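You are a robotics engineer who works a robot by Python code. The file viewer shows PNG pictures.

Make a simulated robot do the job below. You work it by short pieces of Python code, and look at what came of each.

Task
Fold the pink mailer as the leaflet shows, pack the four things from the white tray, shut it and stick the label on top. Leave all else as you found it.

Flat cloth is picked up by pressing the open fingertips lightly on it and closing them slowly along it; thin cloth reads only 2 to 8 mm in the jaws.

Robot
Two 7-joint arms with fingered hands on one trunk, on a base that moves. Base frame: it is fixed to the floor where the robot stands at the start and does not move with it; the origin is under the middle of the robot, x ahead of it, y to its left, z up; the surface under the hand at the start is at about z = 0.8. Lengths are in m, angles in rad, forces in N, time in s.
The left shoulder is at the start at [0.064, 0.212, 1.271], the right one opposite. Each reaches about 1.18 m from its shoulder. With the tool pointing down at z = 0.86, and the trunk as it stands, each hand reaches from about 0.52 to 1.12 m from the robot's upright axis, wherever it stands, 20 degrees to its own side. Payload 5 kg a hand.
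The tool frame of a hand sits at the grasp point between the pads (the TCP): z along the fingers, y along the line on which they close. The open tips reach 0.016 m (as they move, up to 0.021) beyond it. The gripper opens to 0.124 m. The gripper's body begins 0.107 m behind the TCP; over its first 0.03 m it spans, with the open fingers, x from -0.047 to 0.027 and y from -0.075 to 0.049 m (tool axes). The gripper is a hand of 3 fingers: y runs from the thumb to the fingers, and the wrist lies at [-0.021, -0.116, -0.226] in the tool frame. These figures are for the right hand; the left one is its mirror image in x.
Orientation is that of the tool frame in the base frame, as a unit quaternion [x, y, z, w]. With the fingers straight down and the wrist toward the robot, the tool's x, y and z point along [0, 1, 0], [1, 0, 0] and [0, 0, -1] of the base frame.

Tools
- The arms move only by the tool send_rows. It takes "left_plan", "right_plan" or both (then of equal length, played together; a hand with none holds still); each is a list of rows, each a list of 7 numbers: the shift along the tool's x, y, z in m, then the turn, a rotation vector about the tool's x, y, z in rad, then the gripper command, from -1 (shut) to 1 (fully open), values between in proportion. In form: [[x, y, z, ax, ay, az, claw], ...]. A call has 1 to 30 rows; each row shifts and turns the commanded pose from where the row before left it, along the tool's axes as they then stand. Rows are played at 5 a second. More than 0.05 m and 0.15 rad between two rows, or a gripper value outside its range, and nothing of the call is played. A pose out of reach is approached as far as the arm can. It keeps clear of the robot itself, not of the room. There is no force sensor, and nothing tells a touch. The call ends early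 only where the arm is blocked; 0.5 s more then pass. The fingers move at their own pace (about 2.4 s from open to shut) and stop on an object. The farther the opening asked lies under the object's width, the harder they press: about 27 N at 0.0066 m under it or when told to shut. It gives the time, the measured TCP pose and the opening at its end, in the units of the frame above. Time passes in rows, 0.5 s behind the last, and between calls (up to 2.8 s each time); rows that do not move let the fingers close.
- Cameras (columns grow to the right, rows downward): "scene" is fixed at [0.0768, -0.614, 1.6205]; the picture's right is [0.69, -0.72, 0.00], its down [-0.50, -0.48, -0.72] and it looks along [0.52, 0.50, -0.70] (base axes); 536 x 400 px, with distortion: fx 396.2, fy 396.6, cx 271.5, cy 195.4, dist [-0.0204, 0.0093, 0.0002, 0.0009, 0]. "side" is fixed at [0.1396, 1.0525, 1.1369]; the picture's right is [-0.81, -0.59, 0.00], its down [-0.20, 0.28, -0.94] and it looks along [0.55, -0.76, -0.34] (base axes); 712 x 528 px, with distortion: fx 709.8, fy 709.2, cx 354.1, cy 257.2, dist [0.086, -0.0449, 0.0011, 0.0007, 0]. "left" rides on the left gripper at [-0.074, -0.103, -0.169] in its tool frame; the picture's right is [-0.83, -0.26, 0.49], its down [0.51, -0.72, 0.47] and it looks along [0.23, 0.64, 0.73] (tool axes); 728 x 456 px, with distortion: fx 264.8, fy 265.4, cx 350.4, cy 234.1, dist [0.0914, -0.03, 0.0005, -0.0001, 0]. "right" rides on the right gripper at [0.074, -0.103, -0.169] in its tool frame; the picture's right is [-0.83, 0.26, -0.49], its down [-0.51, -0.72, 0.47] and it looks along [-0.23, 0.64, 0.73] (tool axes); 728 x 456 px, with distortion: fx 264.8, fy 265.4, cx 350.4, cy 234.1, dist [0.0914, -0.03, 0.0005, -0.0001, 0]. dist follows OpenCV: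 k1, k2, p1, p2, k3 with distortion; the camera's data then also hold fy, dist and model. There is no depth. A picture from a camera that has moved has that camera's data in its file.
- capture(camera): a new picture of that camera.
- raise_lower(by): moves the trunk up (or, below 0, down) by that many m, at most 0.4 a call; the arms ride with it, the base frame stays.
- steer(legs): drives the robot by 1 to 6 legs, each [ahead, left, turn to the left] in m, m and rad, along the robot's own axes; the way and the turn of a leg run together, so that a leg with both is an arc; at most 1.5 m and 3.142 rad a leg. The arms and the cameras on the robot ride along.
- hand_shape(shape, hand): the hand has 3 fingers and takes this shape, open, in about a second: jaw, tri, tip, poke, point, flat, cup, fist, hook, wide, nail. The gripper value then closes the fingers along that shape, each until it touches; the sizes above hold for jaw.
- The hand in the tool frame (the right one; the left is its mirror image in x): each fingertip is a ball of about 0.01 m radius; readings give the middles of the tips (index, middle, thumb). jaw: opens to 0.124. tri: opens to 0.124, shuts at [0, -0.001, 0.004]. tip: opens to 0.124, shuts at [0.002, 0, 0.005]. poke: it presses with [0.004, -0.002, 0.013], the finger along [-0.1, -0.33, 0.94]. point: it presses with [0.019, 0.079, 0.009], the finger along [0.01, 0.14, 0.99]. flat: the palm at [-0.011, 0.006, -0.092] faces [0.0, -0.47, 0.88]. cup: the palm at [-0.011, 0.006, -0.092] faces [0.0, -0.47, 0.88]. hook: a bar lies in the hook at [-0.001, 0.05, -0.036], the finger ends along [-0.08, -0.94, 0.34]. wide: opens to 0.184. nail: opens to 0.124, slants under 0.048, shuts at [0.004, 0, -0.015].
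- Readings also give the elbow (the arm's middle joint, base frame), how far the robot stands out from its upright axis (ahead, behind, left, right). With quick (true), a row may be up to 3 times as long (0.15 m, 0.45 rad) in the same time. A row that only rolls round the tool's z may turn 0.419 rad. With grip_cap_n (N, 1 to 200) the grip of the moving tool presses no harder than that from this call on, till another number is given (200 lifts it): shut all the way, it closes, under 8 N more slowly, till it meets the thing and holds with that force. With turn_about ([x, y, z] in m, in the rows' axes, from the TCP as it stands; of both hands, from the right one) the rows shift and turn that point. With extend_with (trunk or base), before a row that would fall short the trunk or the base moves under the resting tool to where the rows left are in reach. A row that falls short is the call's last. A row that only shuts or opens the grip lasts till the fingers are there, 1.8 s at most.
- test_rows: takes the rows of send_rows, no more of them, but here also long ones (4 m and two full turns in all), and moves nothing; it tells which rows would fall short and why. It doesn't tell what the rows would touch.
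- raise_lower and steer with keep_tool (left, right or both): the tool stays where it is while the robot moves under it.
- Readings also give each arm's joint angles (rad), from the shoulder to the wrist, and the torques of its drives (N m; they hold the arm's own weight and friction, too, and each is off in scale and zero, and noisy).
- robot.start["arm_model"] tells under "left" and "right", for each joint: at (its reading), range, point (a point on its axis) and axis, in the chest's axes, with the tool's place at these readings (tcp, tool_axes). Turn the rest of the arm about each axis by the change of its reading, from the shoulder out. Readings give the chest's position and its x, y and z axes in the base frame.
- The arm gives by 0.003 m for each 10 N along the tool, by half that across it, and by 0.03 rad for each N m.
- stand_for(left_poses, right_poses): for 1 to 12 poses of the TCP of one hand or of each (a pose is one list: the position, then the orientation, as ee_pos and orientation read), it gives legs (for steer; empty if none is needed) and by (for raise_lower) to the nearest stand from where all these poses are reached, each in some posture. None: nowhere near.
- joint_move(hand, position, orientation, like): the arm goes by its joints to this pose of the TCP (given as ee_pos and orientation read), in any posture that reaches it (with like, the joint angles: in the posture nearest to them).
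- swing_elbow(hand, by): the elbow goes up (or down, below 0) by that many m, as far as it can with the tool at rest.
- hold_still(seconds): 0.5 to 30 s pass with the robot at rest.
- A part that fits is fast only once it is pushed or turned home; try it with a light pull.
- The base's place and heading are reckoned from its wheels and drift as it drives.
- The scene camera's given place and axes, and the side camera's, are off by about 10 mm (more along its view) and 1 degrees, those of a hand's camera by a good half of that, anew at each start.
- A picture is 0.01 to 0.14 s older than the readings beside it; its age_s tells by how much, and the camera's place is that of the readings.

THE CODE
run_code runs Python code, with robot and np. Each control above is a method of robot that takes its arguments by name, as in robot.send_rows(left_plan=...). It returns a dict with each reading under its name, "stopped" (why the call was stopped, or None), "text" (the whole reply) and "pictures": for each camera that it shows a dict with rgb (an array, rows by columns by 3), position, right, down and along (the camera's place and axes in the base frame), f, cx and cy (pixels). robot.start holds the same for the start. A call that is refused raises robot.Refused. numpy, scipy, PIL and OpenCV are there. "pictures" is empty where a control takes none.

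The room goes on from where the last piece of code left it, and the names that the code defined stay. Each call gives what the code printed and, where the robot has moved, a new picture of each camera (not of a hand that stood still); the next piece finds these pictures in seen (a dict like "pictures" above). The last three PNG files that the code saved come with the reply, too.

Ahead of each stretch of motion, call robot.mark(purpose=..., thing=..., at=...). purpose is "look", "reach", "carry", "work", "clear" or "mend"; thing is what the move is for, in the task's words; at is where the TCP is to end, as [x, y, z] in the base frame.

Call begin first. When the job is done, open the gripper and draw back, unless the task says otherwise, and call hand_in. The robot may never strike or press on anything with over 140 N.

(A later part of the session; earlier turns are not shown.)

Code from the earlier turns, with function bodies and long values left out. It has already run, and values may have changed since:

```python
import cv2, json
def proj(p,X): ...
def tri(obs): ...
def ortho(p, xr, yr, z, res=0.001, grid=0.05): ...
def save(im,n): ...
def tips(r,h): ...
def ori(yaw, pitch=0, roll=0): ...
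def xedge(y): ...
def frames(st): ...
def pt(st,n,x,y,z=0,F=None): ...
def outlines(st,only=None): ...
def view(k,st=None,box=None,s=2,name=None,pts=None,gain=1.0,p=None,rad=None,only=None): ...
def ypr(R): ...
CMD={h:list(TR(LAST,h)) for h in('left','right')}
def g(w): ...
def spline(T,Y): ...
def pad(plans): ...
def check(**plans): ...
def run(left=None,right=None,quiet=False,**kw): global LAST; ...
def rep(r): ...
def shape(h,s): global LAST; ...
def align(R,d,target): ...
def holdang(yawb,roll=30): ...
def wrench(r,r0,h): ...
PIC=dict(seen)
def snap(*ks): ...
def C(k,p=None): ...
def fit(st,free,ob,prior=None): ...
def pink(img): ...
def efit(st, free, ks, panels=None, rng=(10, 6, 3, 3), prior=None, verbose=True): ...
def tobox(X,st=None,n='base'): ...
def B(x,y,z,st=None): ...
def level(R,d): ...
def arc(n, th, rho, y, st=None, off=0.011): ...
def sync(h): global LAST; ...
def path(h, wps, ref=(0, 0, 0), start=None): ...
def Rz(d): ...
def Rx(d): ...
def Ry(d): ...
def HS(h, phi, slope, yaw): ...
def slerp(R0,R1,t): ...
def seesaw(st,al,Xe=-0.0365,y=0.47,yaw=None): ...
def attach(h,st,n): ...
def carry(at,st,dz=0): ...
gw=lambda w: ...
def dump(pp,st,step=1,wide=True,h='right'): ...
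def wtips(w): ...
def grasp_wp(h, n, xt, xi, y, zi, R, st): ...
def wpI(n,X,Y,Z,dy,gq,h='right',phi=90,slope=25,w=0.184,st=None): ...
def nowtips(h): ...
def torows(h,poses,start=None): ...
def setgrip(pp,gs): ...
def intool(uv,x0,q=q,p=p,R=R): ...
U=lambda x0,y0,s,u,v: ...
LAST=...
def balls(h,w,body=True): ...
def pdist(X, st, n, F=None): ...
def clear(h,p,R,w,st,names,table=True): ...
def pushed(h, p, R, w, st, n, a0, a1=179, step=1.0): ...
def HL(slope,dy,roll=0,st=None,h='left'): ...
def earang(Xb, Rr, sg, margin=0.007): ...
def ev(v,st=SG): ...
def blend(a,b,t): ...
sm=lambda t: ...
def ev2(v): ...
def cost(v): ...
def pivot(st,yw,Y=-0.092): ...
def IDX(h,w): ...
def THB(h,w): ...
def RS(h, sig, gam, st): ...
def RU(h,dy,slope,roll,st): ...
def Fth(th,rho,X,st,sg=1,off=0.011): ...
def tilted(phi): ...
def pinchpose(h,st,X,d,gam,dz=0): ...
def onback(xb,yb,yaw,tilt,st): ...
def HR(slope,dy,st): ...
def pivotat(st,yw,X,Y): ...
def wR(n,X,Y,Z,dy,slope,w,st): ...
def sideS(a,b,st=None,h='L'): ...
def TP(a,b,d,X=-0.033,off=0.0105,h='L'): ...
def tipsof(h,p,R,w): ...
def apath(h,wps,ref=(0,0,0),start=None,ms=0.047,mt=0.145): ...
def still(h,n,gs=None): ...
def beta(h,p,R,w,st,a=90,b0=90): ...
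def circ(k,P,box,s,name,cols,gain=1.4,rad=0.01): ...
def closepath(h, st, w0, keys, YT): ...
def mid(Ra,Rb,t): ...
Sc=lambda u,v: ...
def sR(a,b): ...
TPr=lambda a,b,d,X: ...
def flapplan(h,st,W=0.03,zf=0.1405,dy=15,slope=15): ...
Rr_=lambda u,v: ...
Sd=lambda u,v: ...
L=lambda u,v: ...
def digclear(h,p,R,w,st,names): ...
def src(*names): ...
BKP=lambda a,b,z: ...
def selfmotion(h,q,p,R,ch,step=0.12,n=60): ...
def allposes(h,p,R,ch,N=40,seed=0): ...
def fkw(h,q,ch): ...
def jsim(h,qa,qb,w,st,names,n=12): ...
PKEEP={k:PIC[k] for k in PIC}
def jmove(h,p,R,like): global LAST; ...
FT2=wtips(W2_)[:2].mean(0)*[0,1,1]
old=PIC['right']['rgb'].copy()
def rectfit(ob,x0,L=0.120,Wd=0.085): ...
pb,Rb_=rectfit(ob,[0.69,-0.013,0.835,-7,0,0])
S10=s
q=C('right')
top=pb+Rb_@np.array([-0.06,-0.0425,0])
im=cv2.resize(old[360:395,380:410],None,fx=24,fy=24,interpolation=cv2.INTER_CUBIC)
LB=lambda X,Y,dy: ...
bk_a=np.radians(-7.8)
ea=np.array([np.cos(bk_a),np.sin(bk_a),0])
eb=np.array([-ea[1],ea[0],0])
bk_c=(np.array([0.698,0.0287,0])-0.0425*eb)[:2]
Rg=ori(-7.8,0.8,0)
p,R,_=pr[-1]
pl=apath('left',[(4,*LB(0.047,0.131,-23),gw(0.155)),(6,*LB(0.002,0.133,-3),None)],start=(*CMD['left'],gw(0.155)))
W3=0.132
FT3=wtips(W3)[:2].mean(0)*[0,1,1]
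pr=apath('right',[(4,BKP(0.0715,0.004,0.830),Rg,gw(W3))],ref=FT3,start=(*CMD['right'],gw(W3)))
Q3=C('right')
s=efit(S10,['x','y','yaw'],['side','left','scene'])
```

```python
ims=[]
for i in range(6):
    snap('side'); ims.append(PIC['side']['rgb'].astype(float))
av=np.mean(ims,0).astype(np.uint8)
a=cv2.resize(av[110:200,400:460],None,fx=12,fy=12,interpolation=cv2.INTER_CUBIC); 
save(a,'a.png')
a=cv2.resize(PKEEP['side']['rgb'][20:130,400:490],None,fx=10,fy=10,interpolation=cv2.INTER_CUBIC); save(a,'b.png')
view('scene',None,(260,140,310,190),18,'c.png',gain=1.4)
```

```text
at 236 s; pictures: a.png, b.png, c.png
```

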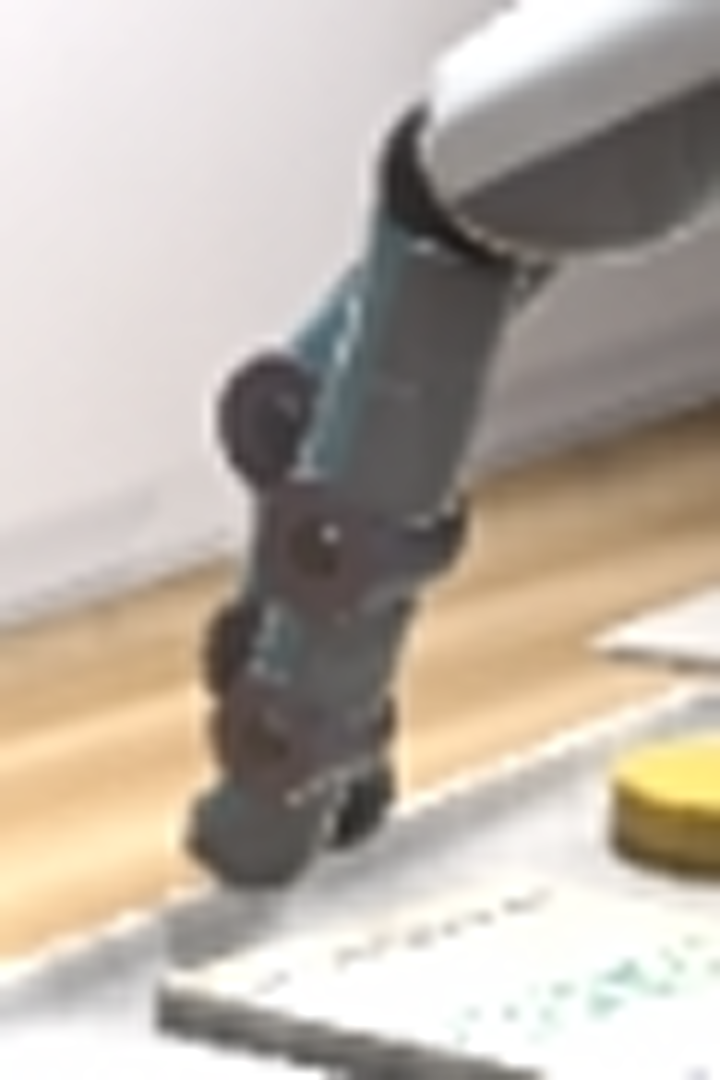

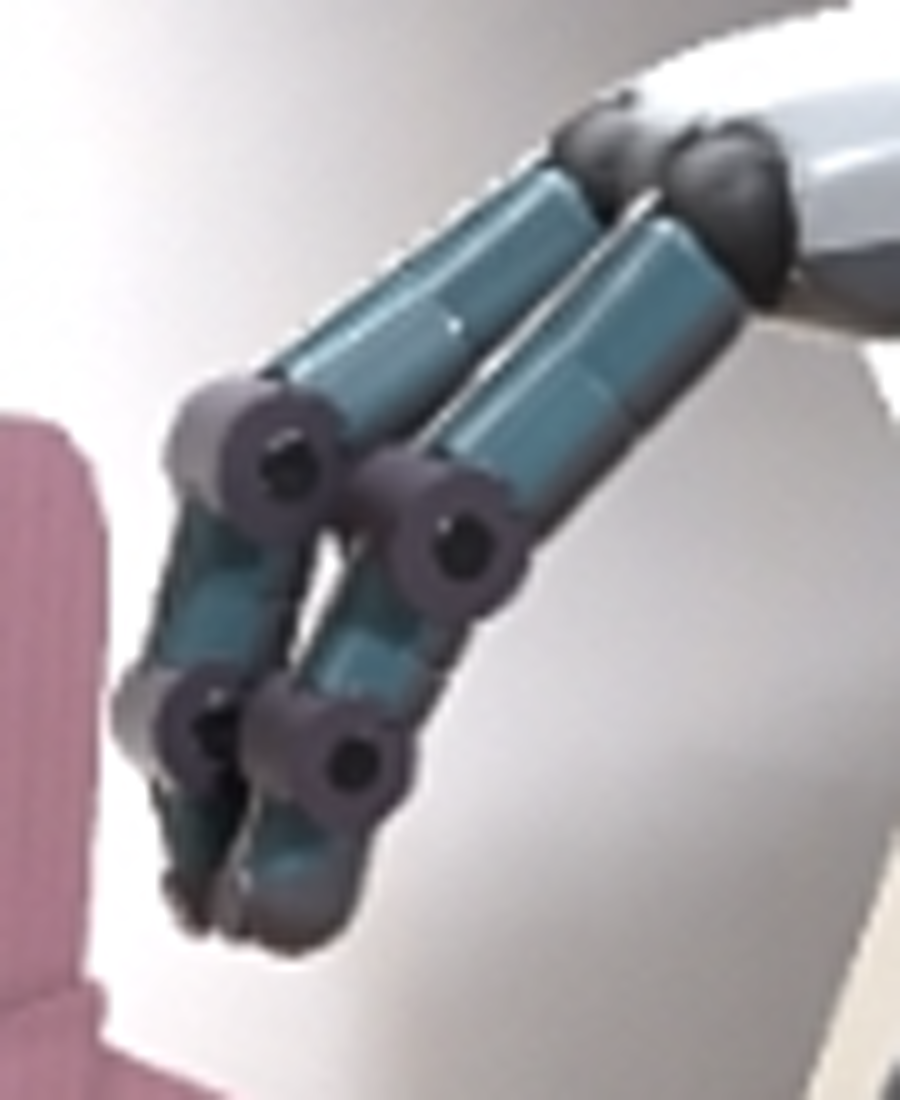

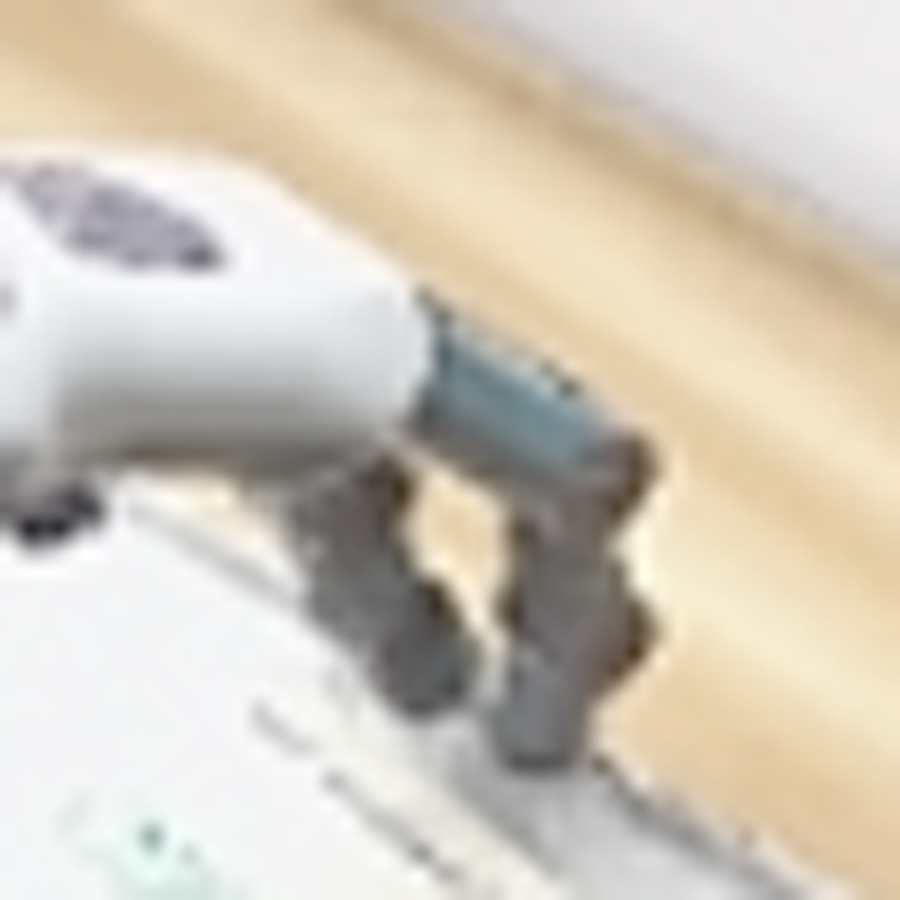

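```python
s=efit(S10,['x','y','yaw','back','front','lid','tuck','dustL','dustR'],['side','left','scene'],prior={'back':2,'front':2,'tuck':5,'dustL':5,'dustR':5,'lid':5}); S10=s; SG=dict(s); ST=dict(s)
pl=apath('left',[(5,*LB(-0.001,0.095,0),None)])
p,R=CMD['right']
pr=setgrip(still('right',3),[gw(0.15)])+setgrip(still('right',2),[gw(0.129)])+setgrip(apath('right',[(3,BKP(0.0712,0.004,0.8137),Rg,None)],ref=FT2),[gw(0.129)])
robot.mark(purpose='mend',thing='pink mailer and booklet',at=[float(x) for x in pr[-1][0]])
run(left=pl+[pl[-1]]*3,right=pr)
snap(); Q3=C('right'); RG0=PIC['right']
save(ortho(Q3,(0.55,0.82),(-0.22,0.16),0.8115,res=0.0004),'a.png')
circ('right',list(tips(LAST,'right')),(280,170,440,420),5,'b.png',[(255,0,0),(0,255,0),(0,0,255)],gain=1.0)
view('side',None,(390,130,570,240),6,'c.png')
print(np.round(tobox(tips(LAST,'left'),S10),4))
```

```text
{'x': 0.5303, 'y': 0.389, 'yaw': 34.4192, 'back': 91.6734, 'front': 91.9824, 'lid': 0.5167, 'tuck': -1.6919, 'dustL': 0.6413, 'dustR': 1.5367} n 916 med 0.86 {'si:base': 6, 'si:front': 29, 'si:back': 22, 'si:lid': 18, 'si:dustL': 25, 'si:sideL': 17, 'si:spineL': 2, 'si:ebR': 6, 'si:dustR': 2, 'si:sideR': 34, 'si:spineR': 39, 'si:innerR': 19, 'le:base': 50, 'le:front': 32, 'le:lid': 3, 'le:tuck': 47, 'le:dustL': 26, 'le:sideL': 36, 'le:spineL': 1, 'le:efR': 1, 'le:dustR': 30, 'le:sideR': 28, 'le:spineR': 36, 'le:innerR': 18, 'sc:base': 56, 'sc:front': 46, 'sc:back': 12, 'sc:lid': 2, 'sc:tuck': 47, 'sc:ebL': 1, 'sc:efL': 16, 'sc:dustL': 24, 'sc:sideL': 27, 'sc:spineL': 27, 'sc:innerL': 13, 'sc:ebR': 20, 'sc:efR': 9, 'sc:dustR': 28, 'sc:sideR': 35, 'sc:spineR': 2, 'sc:innerR': 24}
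t 238.4 chest [-0.1351, 0.3471, 1.2793]
left wide pos [0.4747 0.4665 0.8334] ypr [ 33.6   0.6 -76. ] dev mm [-1.1 -0.3 -1.1] deg [ 0.05 -0.15 -0.16] w 0.1548
   tips [[-0.0089, 0.0867, -0.0053], [0.0159, 0.0865, -0.0058], [-0.0001, -0.0882, -0.0068]] world [[0.5446, 0.5178, 0.8436], [0.5409, 0.523, 0.8196], [0.3981, 0.4223, 0.8349]]
   q [0.208, 0.183, -0.063, 2.03, 0.552, -0.45, 1.042] tau [12.72, 10.44, 3.69, 18.25, 0.45, 2.12, -0.18] elbow [-0.1796, 0.6454, 0.805]
right wide pos [ 0.6887 -0.0089  0.8196] ypr [-7.7  2.  -0. ] dev mm [-1.6  0.2  3.6] deg [-0.19 -1.14  0.1 ] w 0.1286
   tips [[0.0091, 0.0749, 0.0018], [-0.0155, 0.0732, 0.0037], [-0.0002, -0.0757, 0.0002]] world [[0.7642, -0.0099, 0.8203], [0.7592, -0.0341, 0.8184], [0.6137, 0.001, 0.8168]]
   q [1.524, 0.887, -1.347, 1.456, 0.763, -0.909, 0.92] tau [31.9, 6.6, 9.2, 3.46, -0.04, 0.63, -0.49] elbow [0.1783, -0.2148, 1.1289]
[[ 0.0846  0.0981  0.0423]
 [ 0.0845  0.1046  0.0184]
 [-0.0903  0.1022  0.0336]]
at 238 s; pictures: scene, right, left, side, a.png, b.png, c.png
```

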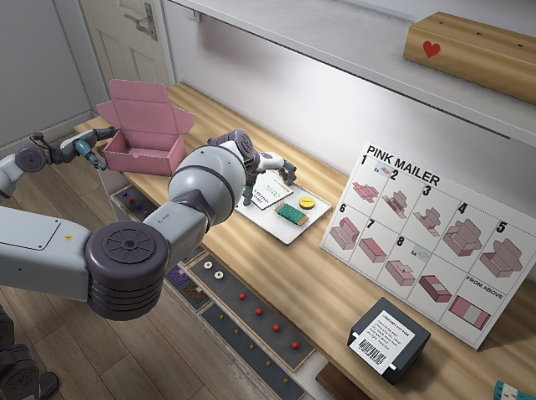

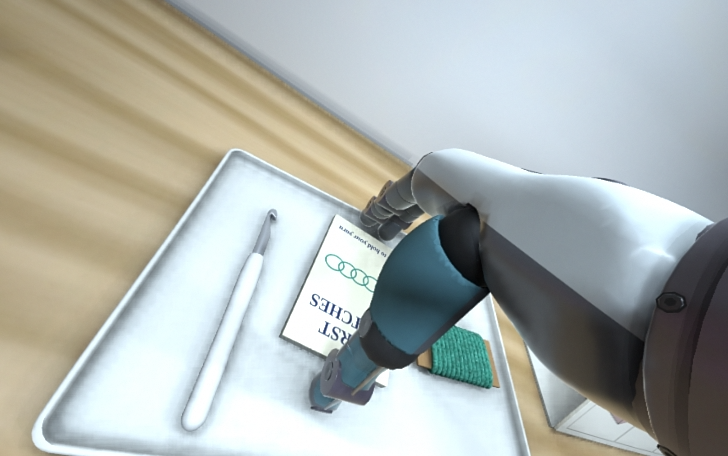

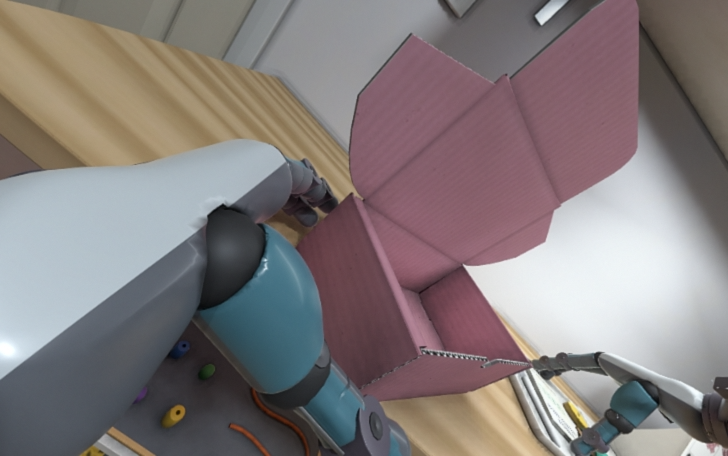

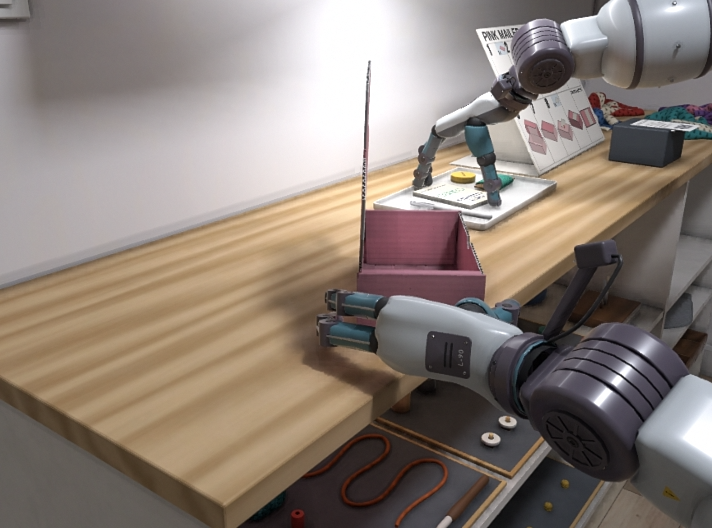

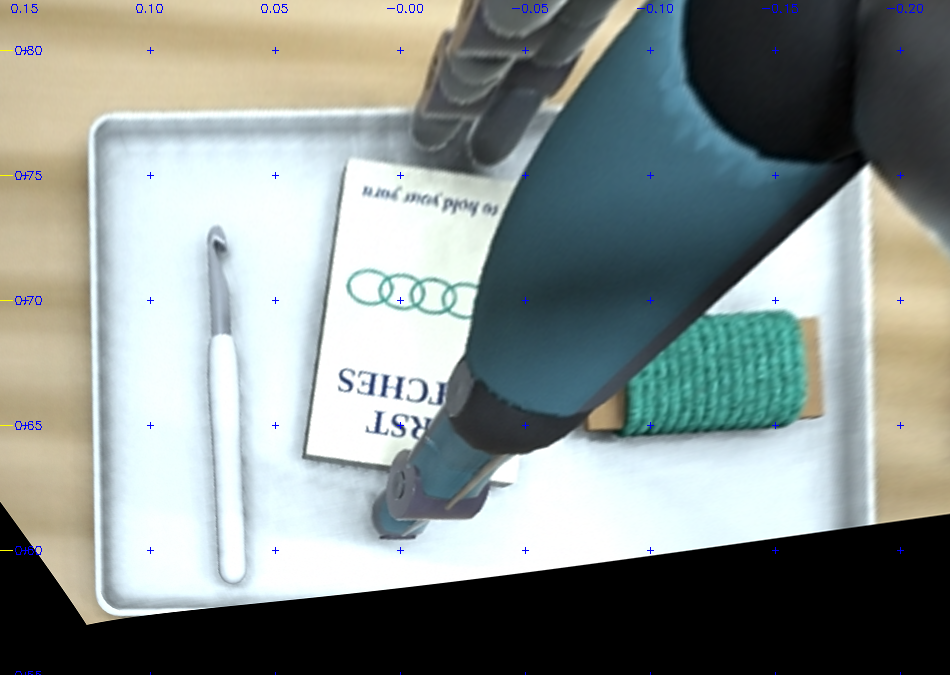

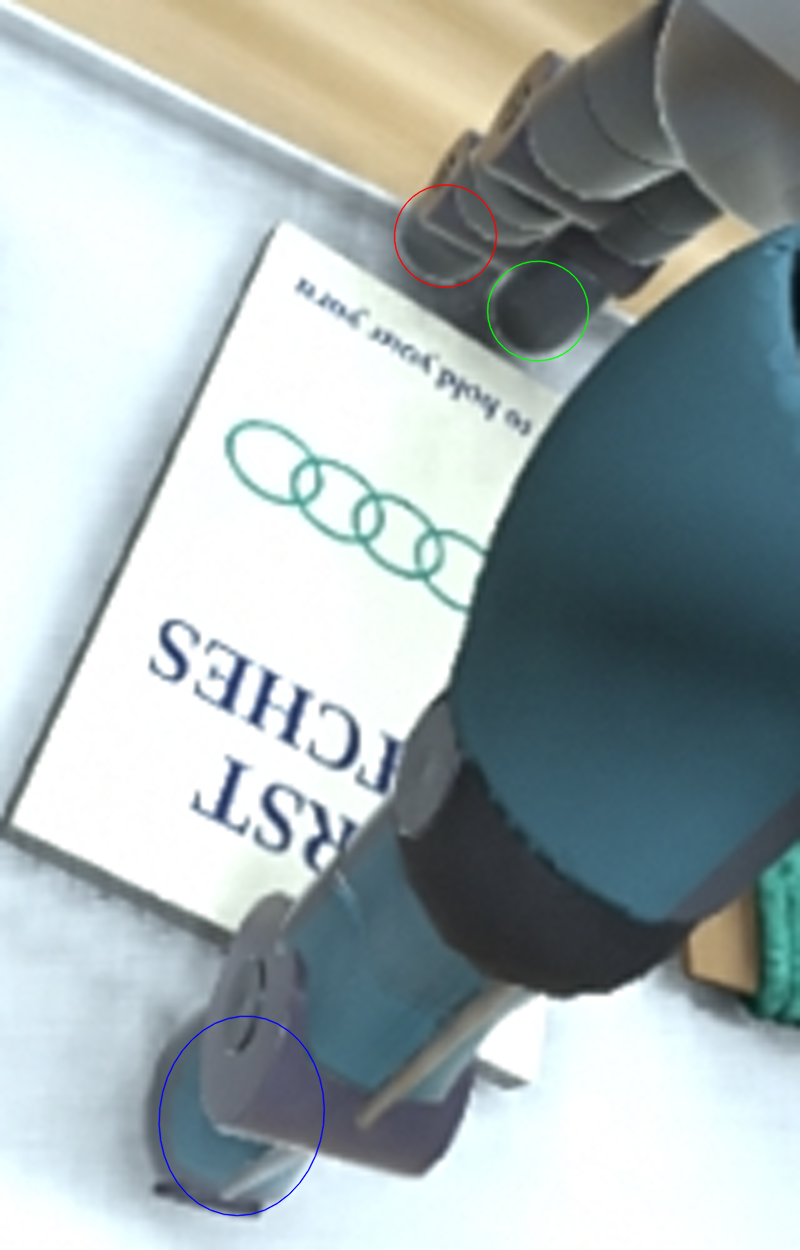

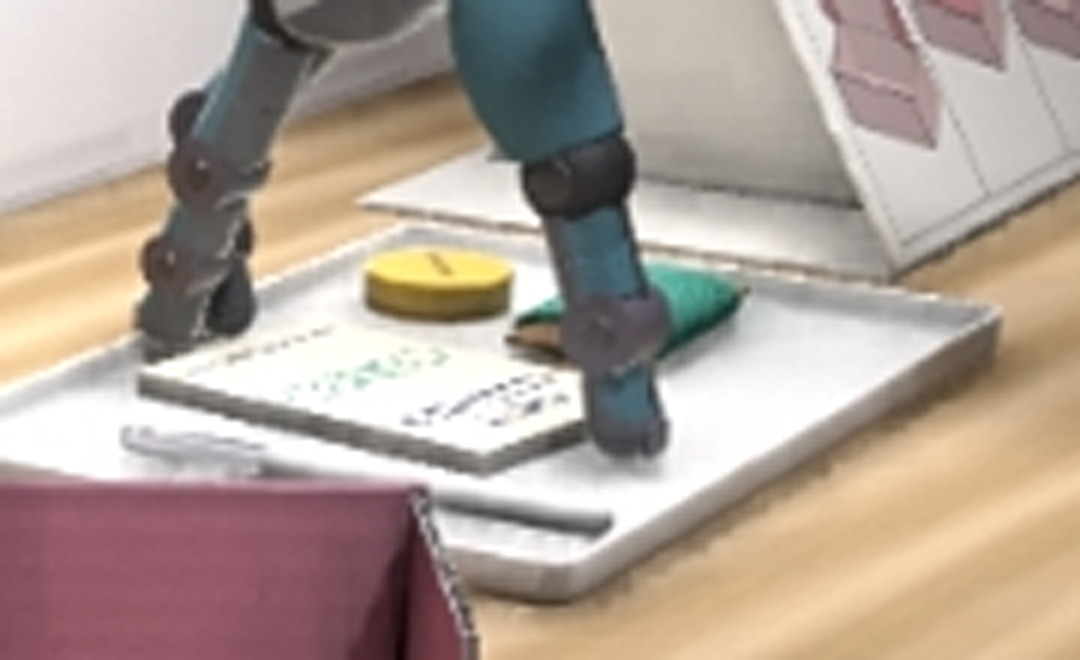

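```python
MT=wtips(0.128)[1]; p,R=CMD['right']; m0=p+R@MT
pr=apath('right',[(2,m0-0.0008*ea,ori(-2.5,0.8,0),None),(1,None,None,None)],ref=MT)
robot.mark(purpose='mend',thing='pink mailer and booklet',at=[float(x) for x in pr[-1][0]])
pl=setgrip(still('left',3),[-1.0])
run(left=pl,right=pr,grip_cap_n=5)
snap(); Q3=C('right')
save(ortho(Q3,(0.55,0.82),(-0.22,0.16),0.8115,res=0.0004),'a.png')
circ('right',list(tips(LAST,'right')),(280,170,440,420),5,'b.png',[(255,0,0),(0,255,0),(0,0,255)],gain=1.0)
view('side',None,(390,130,570,240),6,'c.png')
print(np.round(tobox(tips(LAST,'left'),S10),4))
```

```text
t 239.5 chest [-0.1346, 0.3473, 1.2792]
left wide pos [0.4751 0.4669 0.8335] ypr [ 34.1   0.2 -76. ] dev mm [-0.7  0.1 -1. ] deg [ 0.02 -0.06 -0.04] w 0.1309
   tips [[-0.0097, 0.0739, 0.0032], [0.0152, 0.0726, 0.0048], [0.0005, -0.0796, -0.0009]] world [[0.5392, 0.5041, 0.8422], [0.5356, 0.5071, 0.8177], [0.4088, 0.4228, 0.8331]]
   q [0.208, 0.183, -0.063, 2.03, 0.552, -0.45, 1.042] tau [10.98, 9.95, 3.63, 17.18, 0.52, 1.97, -0.21] elbow [-0.1796, 0.6454, 0.805]
right wide pos [ 0.6871 -0.0153  0.8188] ypr [-2.9  2.  -0. ] dev mm [-0.4  0.4  2.8] deg [-0.09 -1.22 -0.42] w 0.1291
   tips [[0.0089, 0.0754, 0.0018], [-0.0155, 0.0732, 0.0037], [-0.0002, -0.0757, 0.0002]] world [[0.7629, -0.0102, 0.8197], [0.7595, -0.0345, 0.8177], [0.6115, -0.0117, 0.8159]]
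   q [1.525, 0.904, -1.349, 1.443, 0.827, -0.848, 0.799] tau [30.29, 6.13, 8.89, 4.38, 0.55, 0.18, -0.65] elbow [0.1715, -0.2206, 1.1308]
[[ 0.0723  0.09    0.041 ]
 [ 0.0711  0.0944  0.0164]
 [-0.0811  0.0965  0.0319]]
at 239 s; pictures: scene, right, left, side, a.png, b.png, c.png
```

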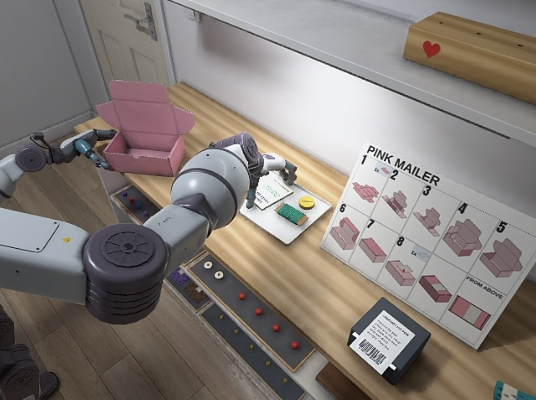

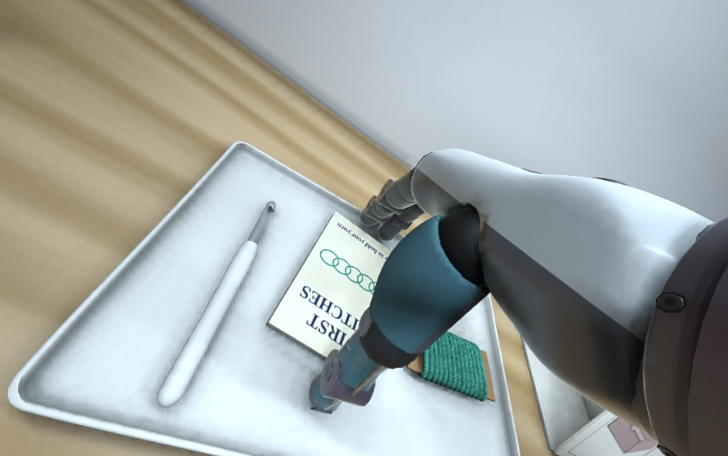

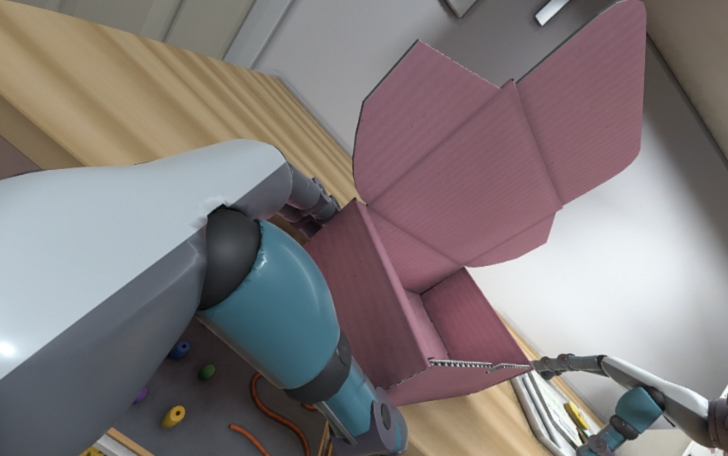

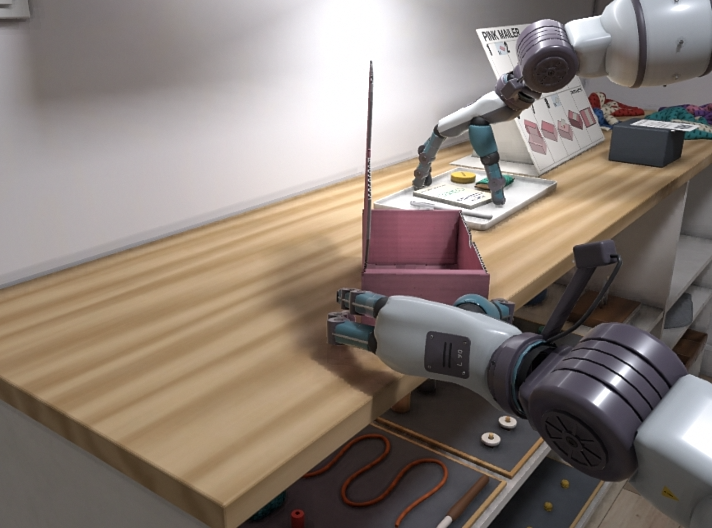

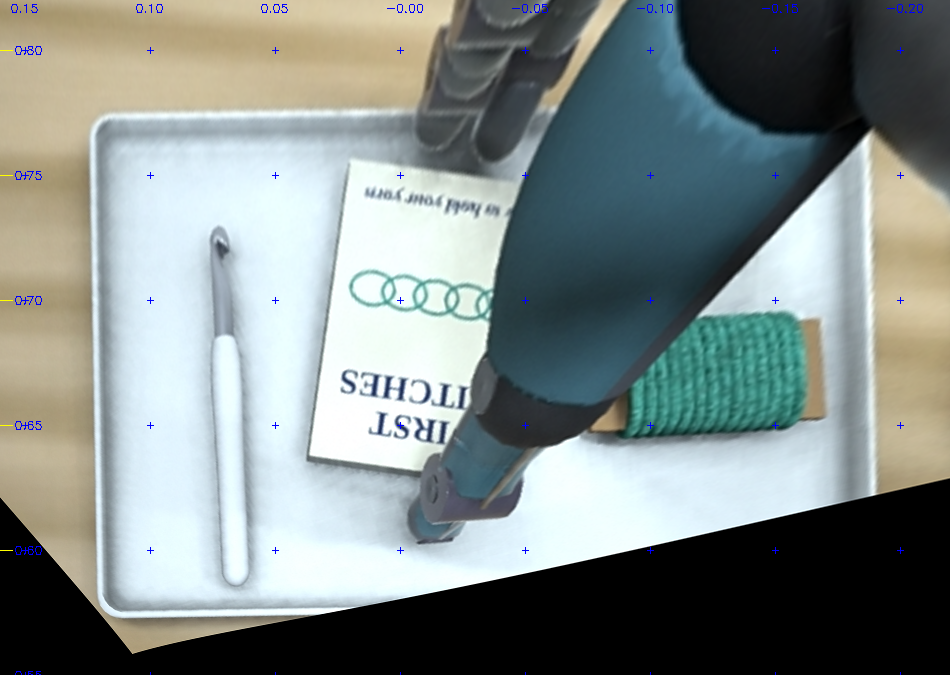

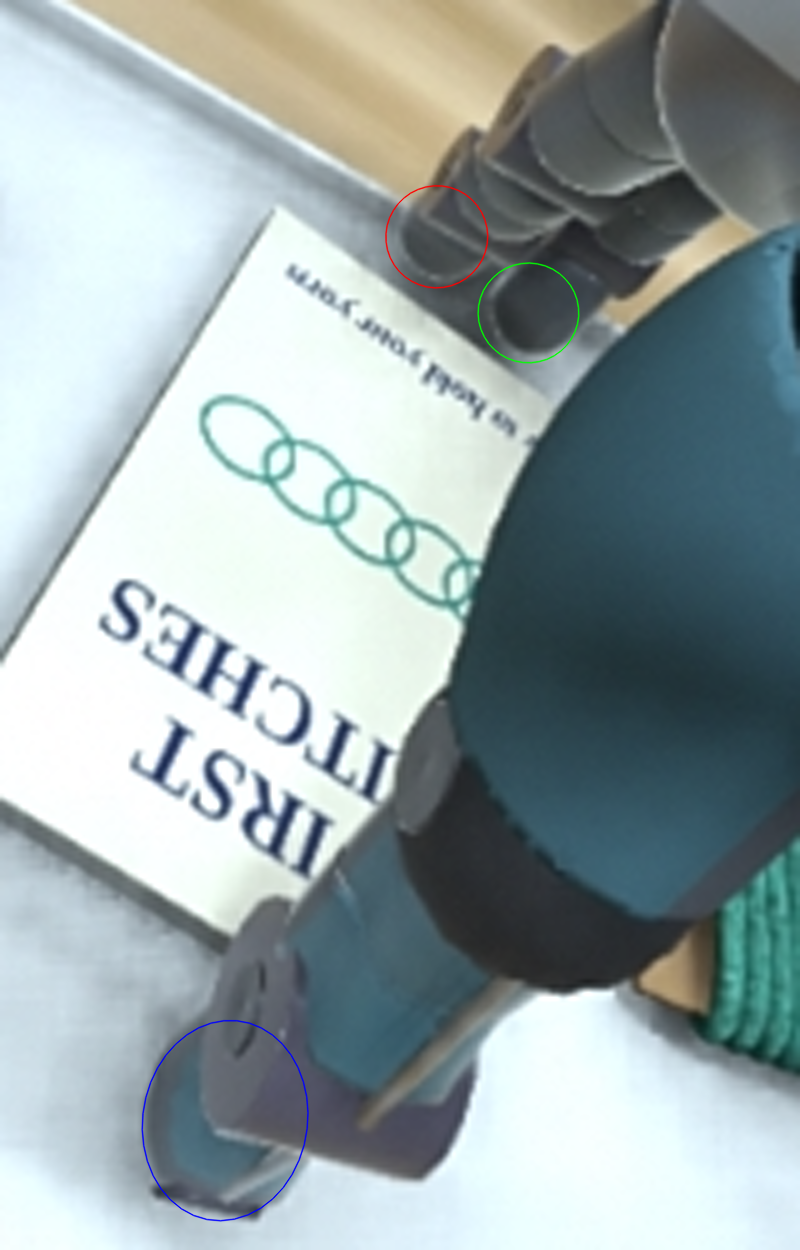

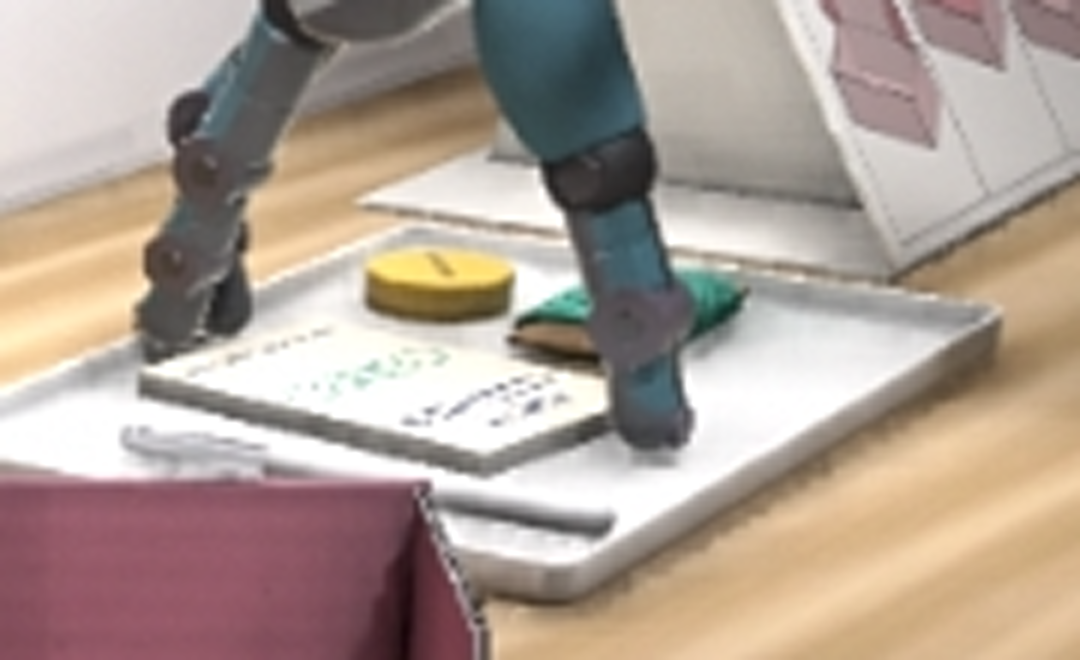

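```python
s0=dict(S10); at=attach('left',s0,'base')
s1=dict(s0); s1.update(x=0.535,y=0.410,yaw=1.5)
sm=dict(s0); sm.update(x=0.535,y=0.40,yaw=(s0['yaw']+1.5)/2)
pl=apath('left',[(3,*carry(at,sm,0.0005),None),(4,*carry(at,s1,0.0005),None)])
p,R=CMD['right']
pr=apath('right',[(3,p+[-0.0033,0,0],R,None)])
robot.mark(purpose='mend',thing='pink mailer',at=[float(x) for x in pl[-1][0]])
run(left=pl,right=pr)
snap(); Q3=C('right')
circ('right',list(tips(LAST,'right')),(280,170,440,420),5,'b.png',[(255,0,0),(0,255,0),(0,0,255)],gain=1.0)
view('side',None,(390,130,570,240),6,'c.png')
s=dict(s1); s=efit(s,['x','y','yaw'],['side','left','scene'],rng=(14,8,4,3))
S11=efit(s,['x','y','yaw','back','front','lid','tuck','dustL','dustR'],['side','left','scene'],prior={'back':2,'front':2,'tuck':5,'dustL':5,'dustR':5,'lid':5})
view('side',S11,(230,40,540,400),3,'a.png',gain=1.3)
print(np.round(tobox(tips(LAST,'left'),S11),4))
```

```text
t 241.5 chest [-0.1355, 0.3482, 1.2779]
left wide pos [0.5316 0.5067 0.8346] ypr [  1.1   0.2 -76. ] dev mm [ 0.1  1.8 -0.4] deg [ 0.02 -0.04 -0.23] w 0.1239
   tips [[-0.009, 0.0708, 0.0046], [0.0146, 0.0642, 0.0048], [-0.0005, -0.079, -0.0014]] world [[0.6025, 0.5016, 0.8423], [0.5958, 0.507, 0.8193], [0.4526, 0.5062, 0.8354]]
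   q [0.581, 0.63, -0.307, 1.634, 1.85, -0.635, 0.164] tau [24.18, 23.93, 11.67, 13.84, 1.23, 0.8, -0.23] elbow [-0.0214, 0.8333, 0.8869]
right wide pos [ 0.6835 -0.0162  0.8165] ypr [-2.8  1.1 -0.3] dev mm [-0.7 -0.5  0.5] deg [-0.31 -0.33 -0.34] w 0.1285
   tips [[0.009, 0.0732, 0.0023], [-0.0144, 0.0756, 0.0043], [-0.0002, -0.0757, 0.0002]] world [[0.7571, -0.0108, 0.8156], [0.7584, -0.0343, 0.8138], [0.6079, -0.0127, 0.8148]]
   q [1.527, 0.908, -1.353, 1.45, 0.836, -0.862, 0.794] tau [35.35, 6.49, 12.25, 4.47, -0.17, 1.16, -0.32] elbow [0.1725, -0.2204, 1.1316]
{'x': 0.5288, 'y': 0.4016, 'yaw': 1.6373} n 820 med 0.83 {'si:base': 31, 'si:front': 32, 'si:lid': 2, 'si:tuck': 47, 'si:dustL': 28, 'si:sideL': 6, 'si:spineL': 1, 'si:dustR': 29, 'si:sideR': 32, 'si:spineR': 36, 'si:innerR': 16, 'le:base': 26, 'le:front': 25, 'le:back': 1, 'le:lid': 3, 'le:tuck': 46, 'le:dustL': 22, 'le:sideL': 7, 'le:spineL': 2, 'le:dustR': 28, 'le:sideR': 30, 'le:spineR': 36, 'le:innerR': 18, 'sc:base': 37, 'sc:front': 42, 'sc:back': 12, 'sc:lid': 5, 'sc:tuck': 45, 'sc:ebL': 1, 'sc:efL': 16, 'sc:dustL': 21, 'sc:sideL': 27, 'sc:spineL': 26, 'sc:innerL': 16, 'sc:ebR': 15, 'sc:dustR': 28, 'sc:sideR': 17, 'sc:innerR': 8}
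{'x': 0.5288, 'y': 0.4013, 'yaw': 1.6321, 'back': 91.8242, 'front': 89.7659, 'lid': 0.0694, 'tuck': -1.0431, 'dustL': -0.13, 'dustR': 1.2789} n 842 med 0.78 {'si:base': 31, 'si:front': 39, 'si:lid': 2, 'si:tuck': 47, 'si:dustL': 28, 'si:sideL': 6, 'si:spineL': 1, 'si:dustR': 28, 'si:sideR': 32, 'si:spineR': 36, 'si:innerR': 16, 'le:base': 26, 'le:front': 35, 'le:back': 1, 'le:lid': 4, 'le:tuck': 47, 'le:dustL': 22, 'le:sideL': 7, 'le:spineL': 2, 'le:ebR': 1, 'le:efR': 1, 'le:dustR': 29, 'le:sideR': 30, 'le:spineR': 36, 'le:innerR': 18, 'sc:base': 37, 'sc:front': 43, 'sc:back': 12, 'sc:lid': 5, 'sc:tuck': 45, 'sc:efL': 17, 'sc:dustL': 23, 'sc:sideL': 27, 'sc:spineL': 25, 'sc:innerL': 15, 'sc:ebR': 15, 'sc:dustR': 28, 'sc:sideR': 17, 'sc:innerR': 8}
[[ 0.0766  0.0982  0.041 ]
 [ 0.07    0.1038  0.0181]
 [-0.0731  0.1071  0.0341]]
at 241 s; pictures: scene, right, left, side, b.png, c.png, a.png
```

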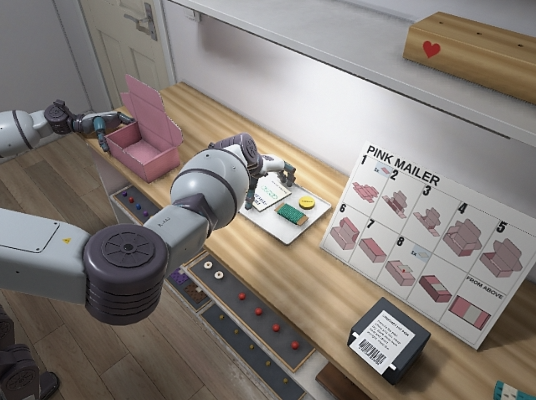

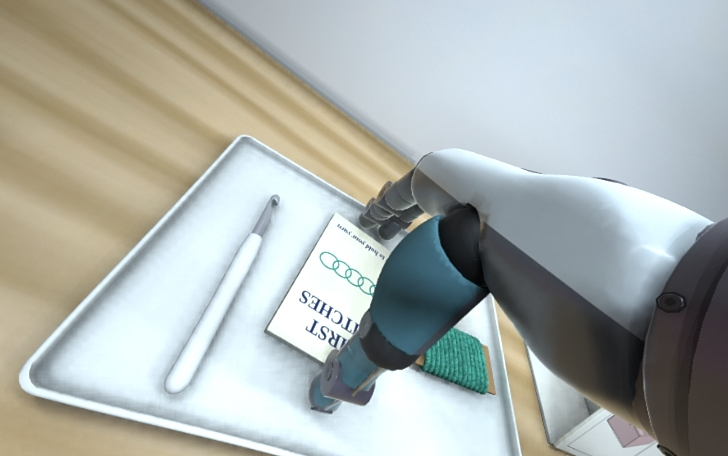

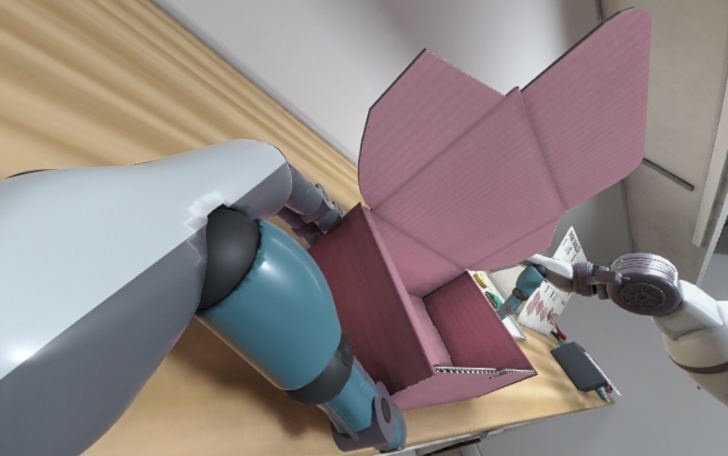

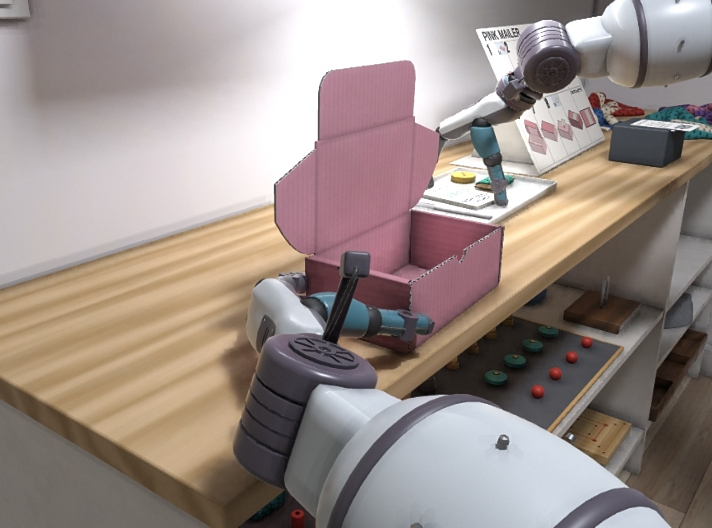

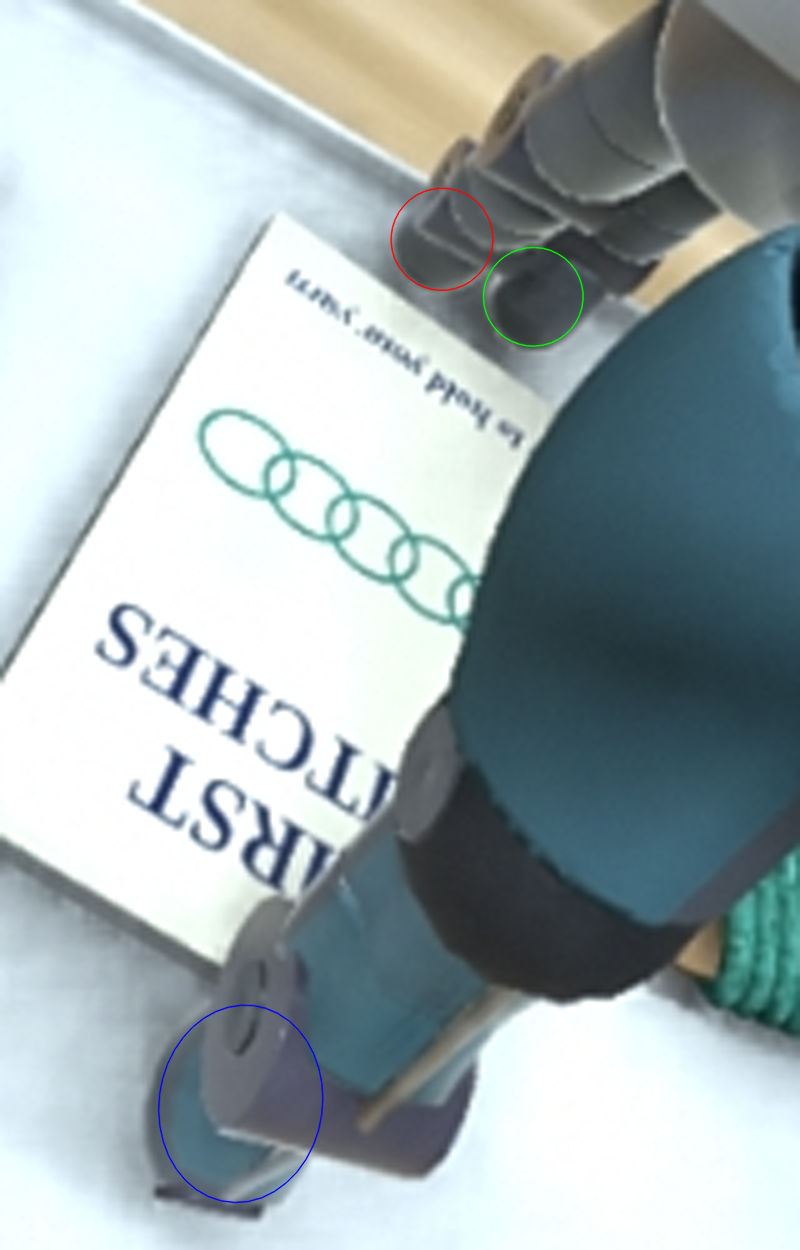

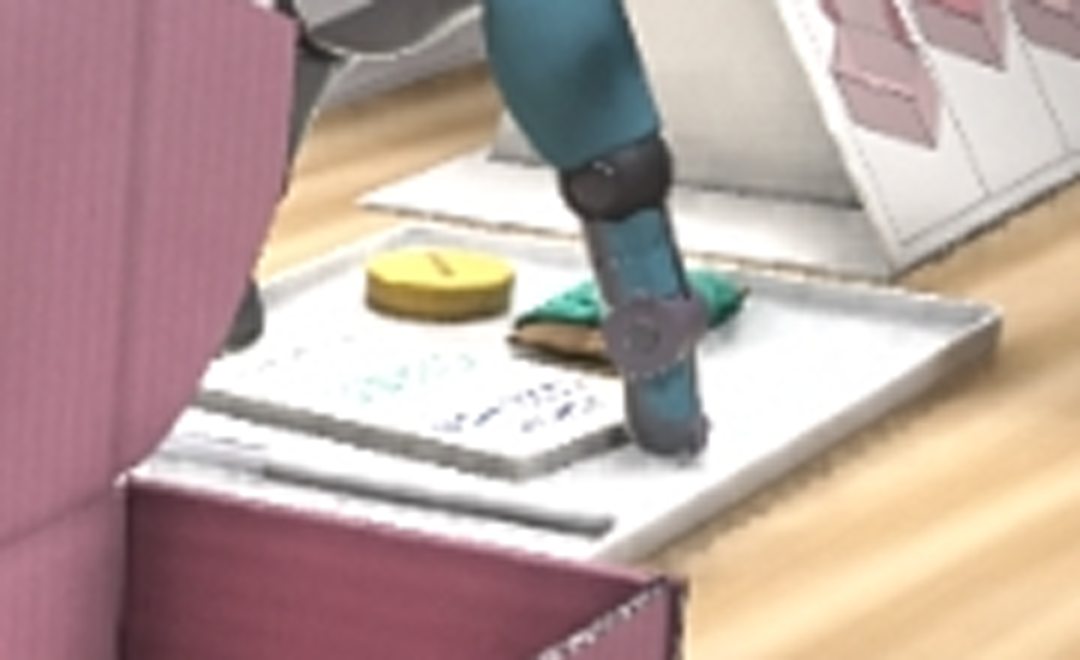

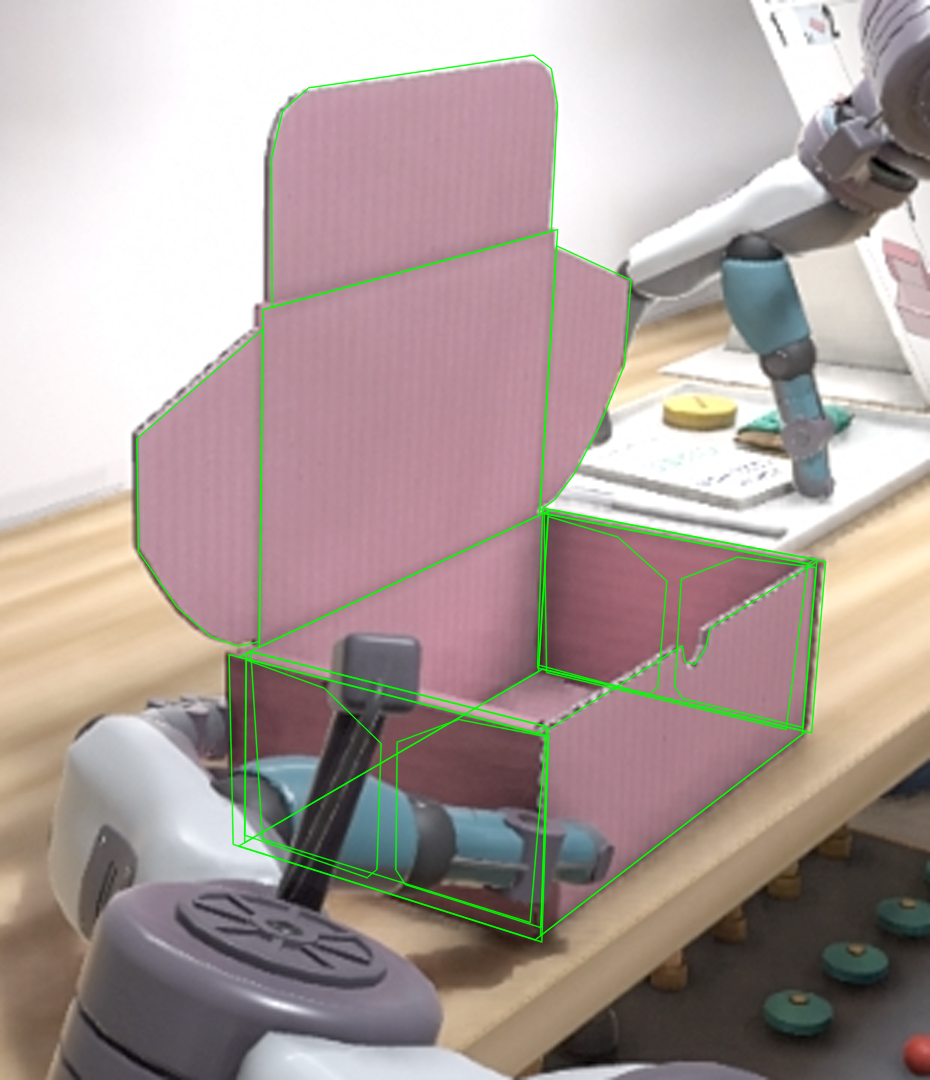

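```python
SG=dict(S11); ST=dict(S11)
robot.mark(purpose='reach',thing='booklet',at=[float(x) for x in CMD['right'][0]])
run(left=setgrip(still('left',3),[gw(0.16)]),right=setgrip(still('right',3),[-1.0]),grip_cap_n=4)
snap(); Q3=C('right'); RG0=PIC['right']
circ('right',list(tips(LAST,'right')),(280,170,440,420),5,'b.png',[(255,0,0),(0,255,0),(0,0,255)],gain=1.0)
save(ortho(Q3,(0.55,0.82),(-0.22,0.16),0.8115,res=0.0004),'a.png'); view('scene',None,(220,140,320,230),10,'c.png',gain=1.2)
```

```text
t 243.7 chest [-0.1354, 0.3483, 1.2779]
left wide pos [0.5313 0.5066 0.8341] ypr [  1.4  -0.  -75.9] dev mm [-0.2  1.7 -0.9] deg [ 0.07  0.01 -0.17] w 0.1599
   tips [[-0.009, 0.0892, -0.0079], [0.0158, 0.0901, -0.0066], [0.0011, -0.0911, -0.009]] world [[0.6204, 0.5141, 0.8447], [0.6211, 0.5189, 0.8204], [0.44, 0.5135, 0.8352]]
   q [0.579, 0.628, -0.307, 1.634, 1.848, -0.634, 0.164] tau [24.12, 23.89, 12.12, 13.56, 1.31, 0.72, -0.16] elbow [-0.0214, 0.8333, 0.8869]
right wide pos [ 0.6849 -0.0153  0.8184] ypr [-2.8  1.1 -0.3] dev mm [0.7 0.4 2.4] deg [-0.31 -0.33 -0.26] w 0.115
   tips [[0.0091, 0.0658, 0.005], [-0.0147, 0.064, 0.0045], [0.0001, -0.0712, 0.0016]] world [[0.7511, -0.0094, 0.8147], [0.7482, -0.0331, 0.8153], [0.6138, -0.0118, 0.8154]]
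   q [1.527, 0.908, -1.353, 1.45, 0.838, -0.862, 0.792] tau [33.96, 6.7, 10.74, 2.4, 0.06, 0.72, -0.51] elbow [0.1733, -0.2218, 1.1305]
at 244 s; pictures: scene, right, left, side, b.png, a.png, c.png
```

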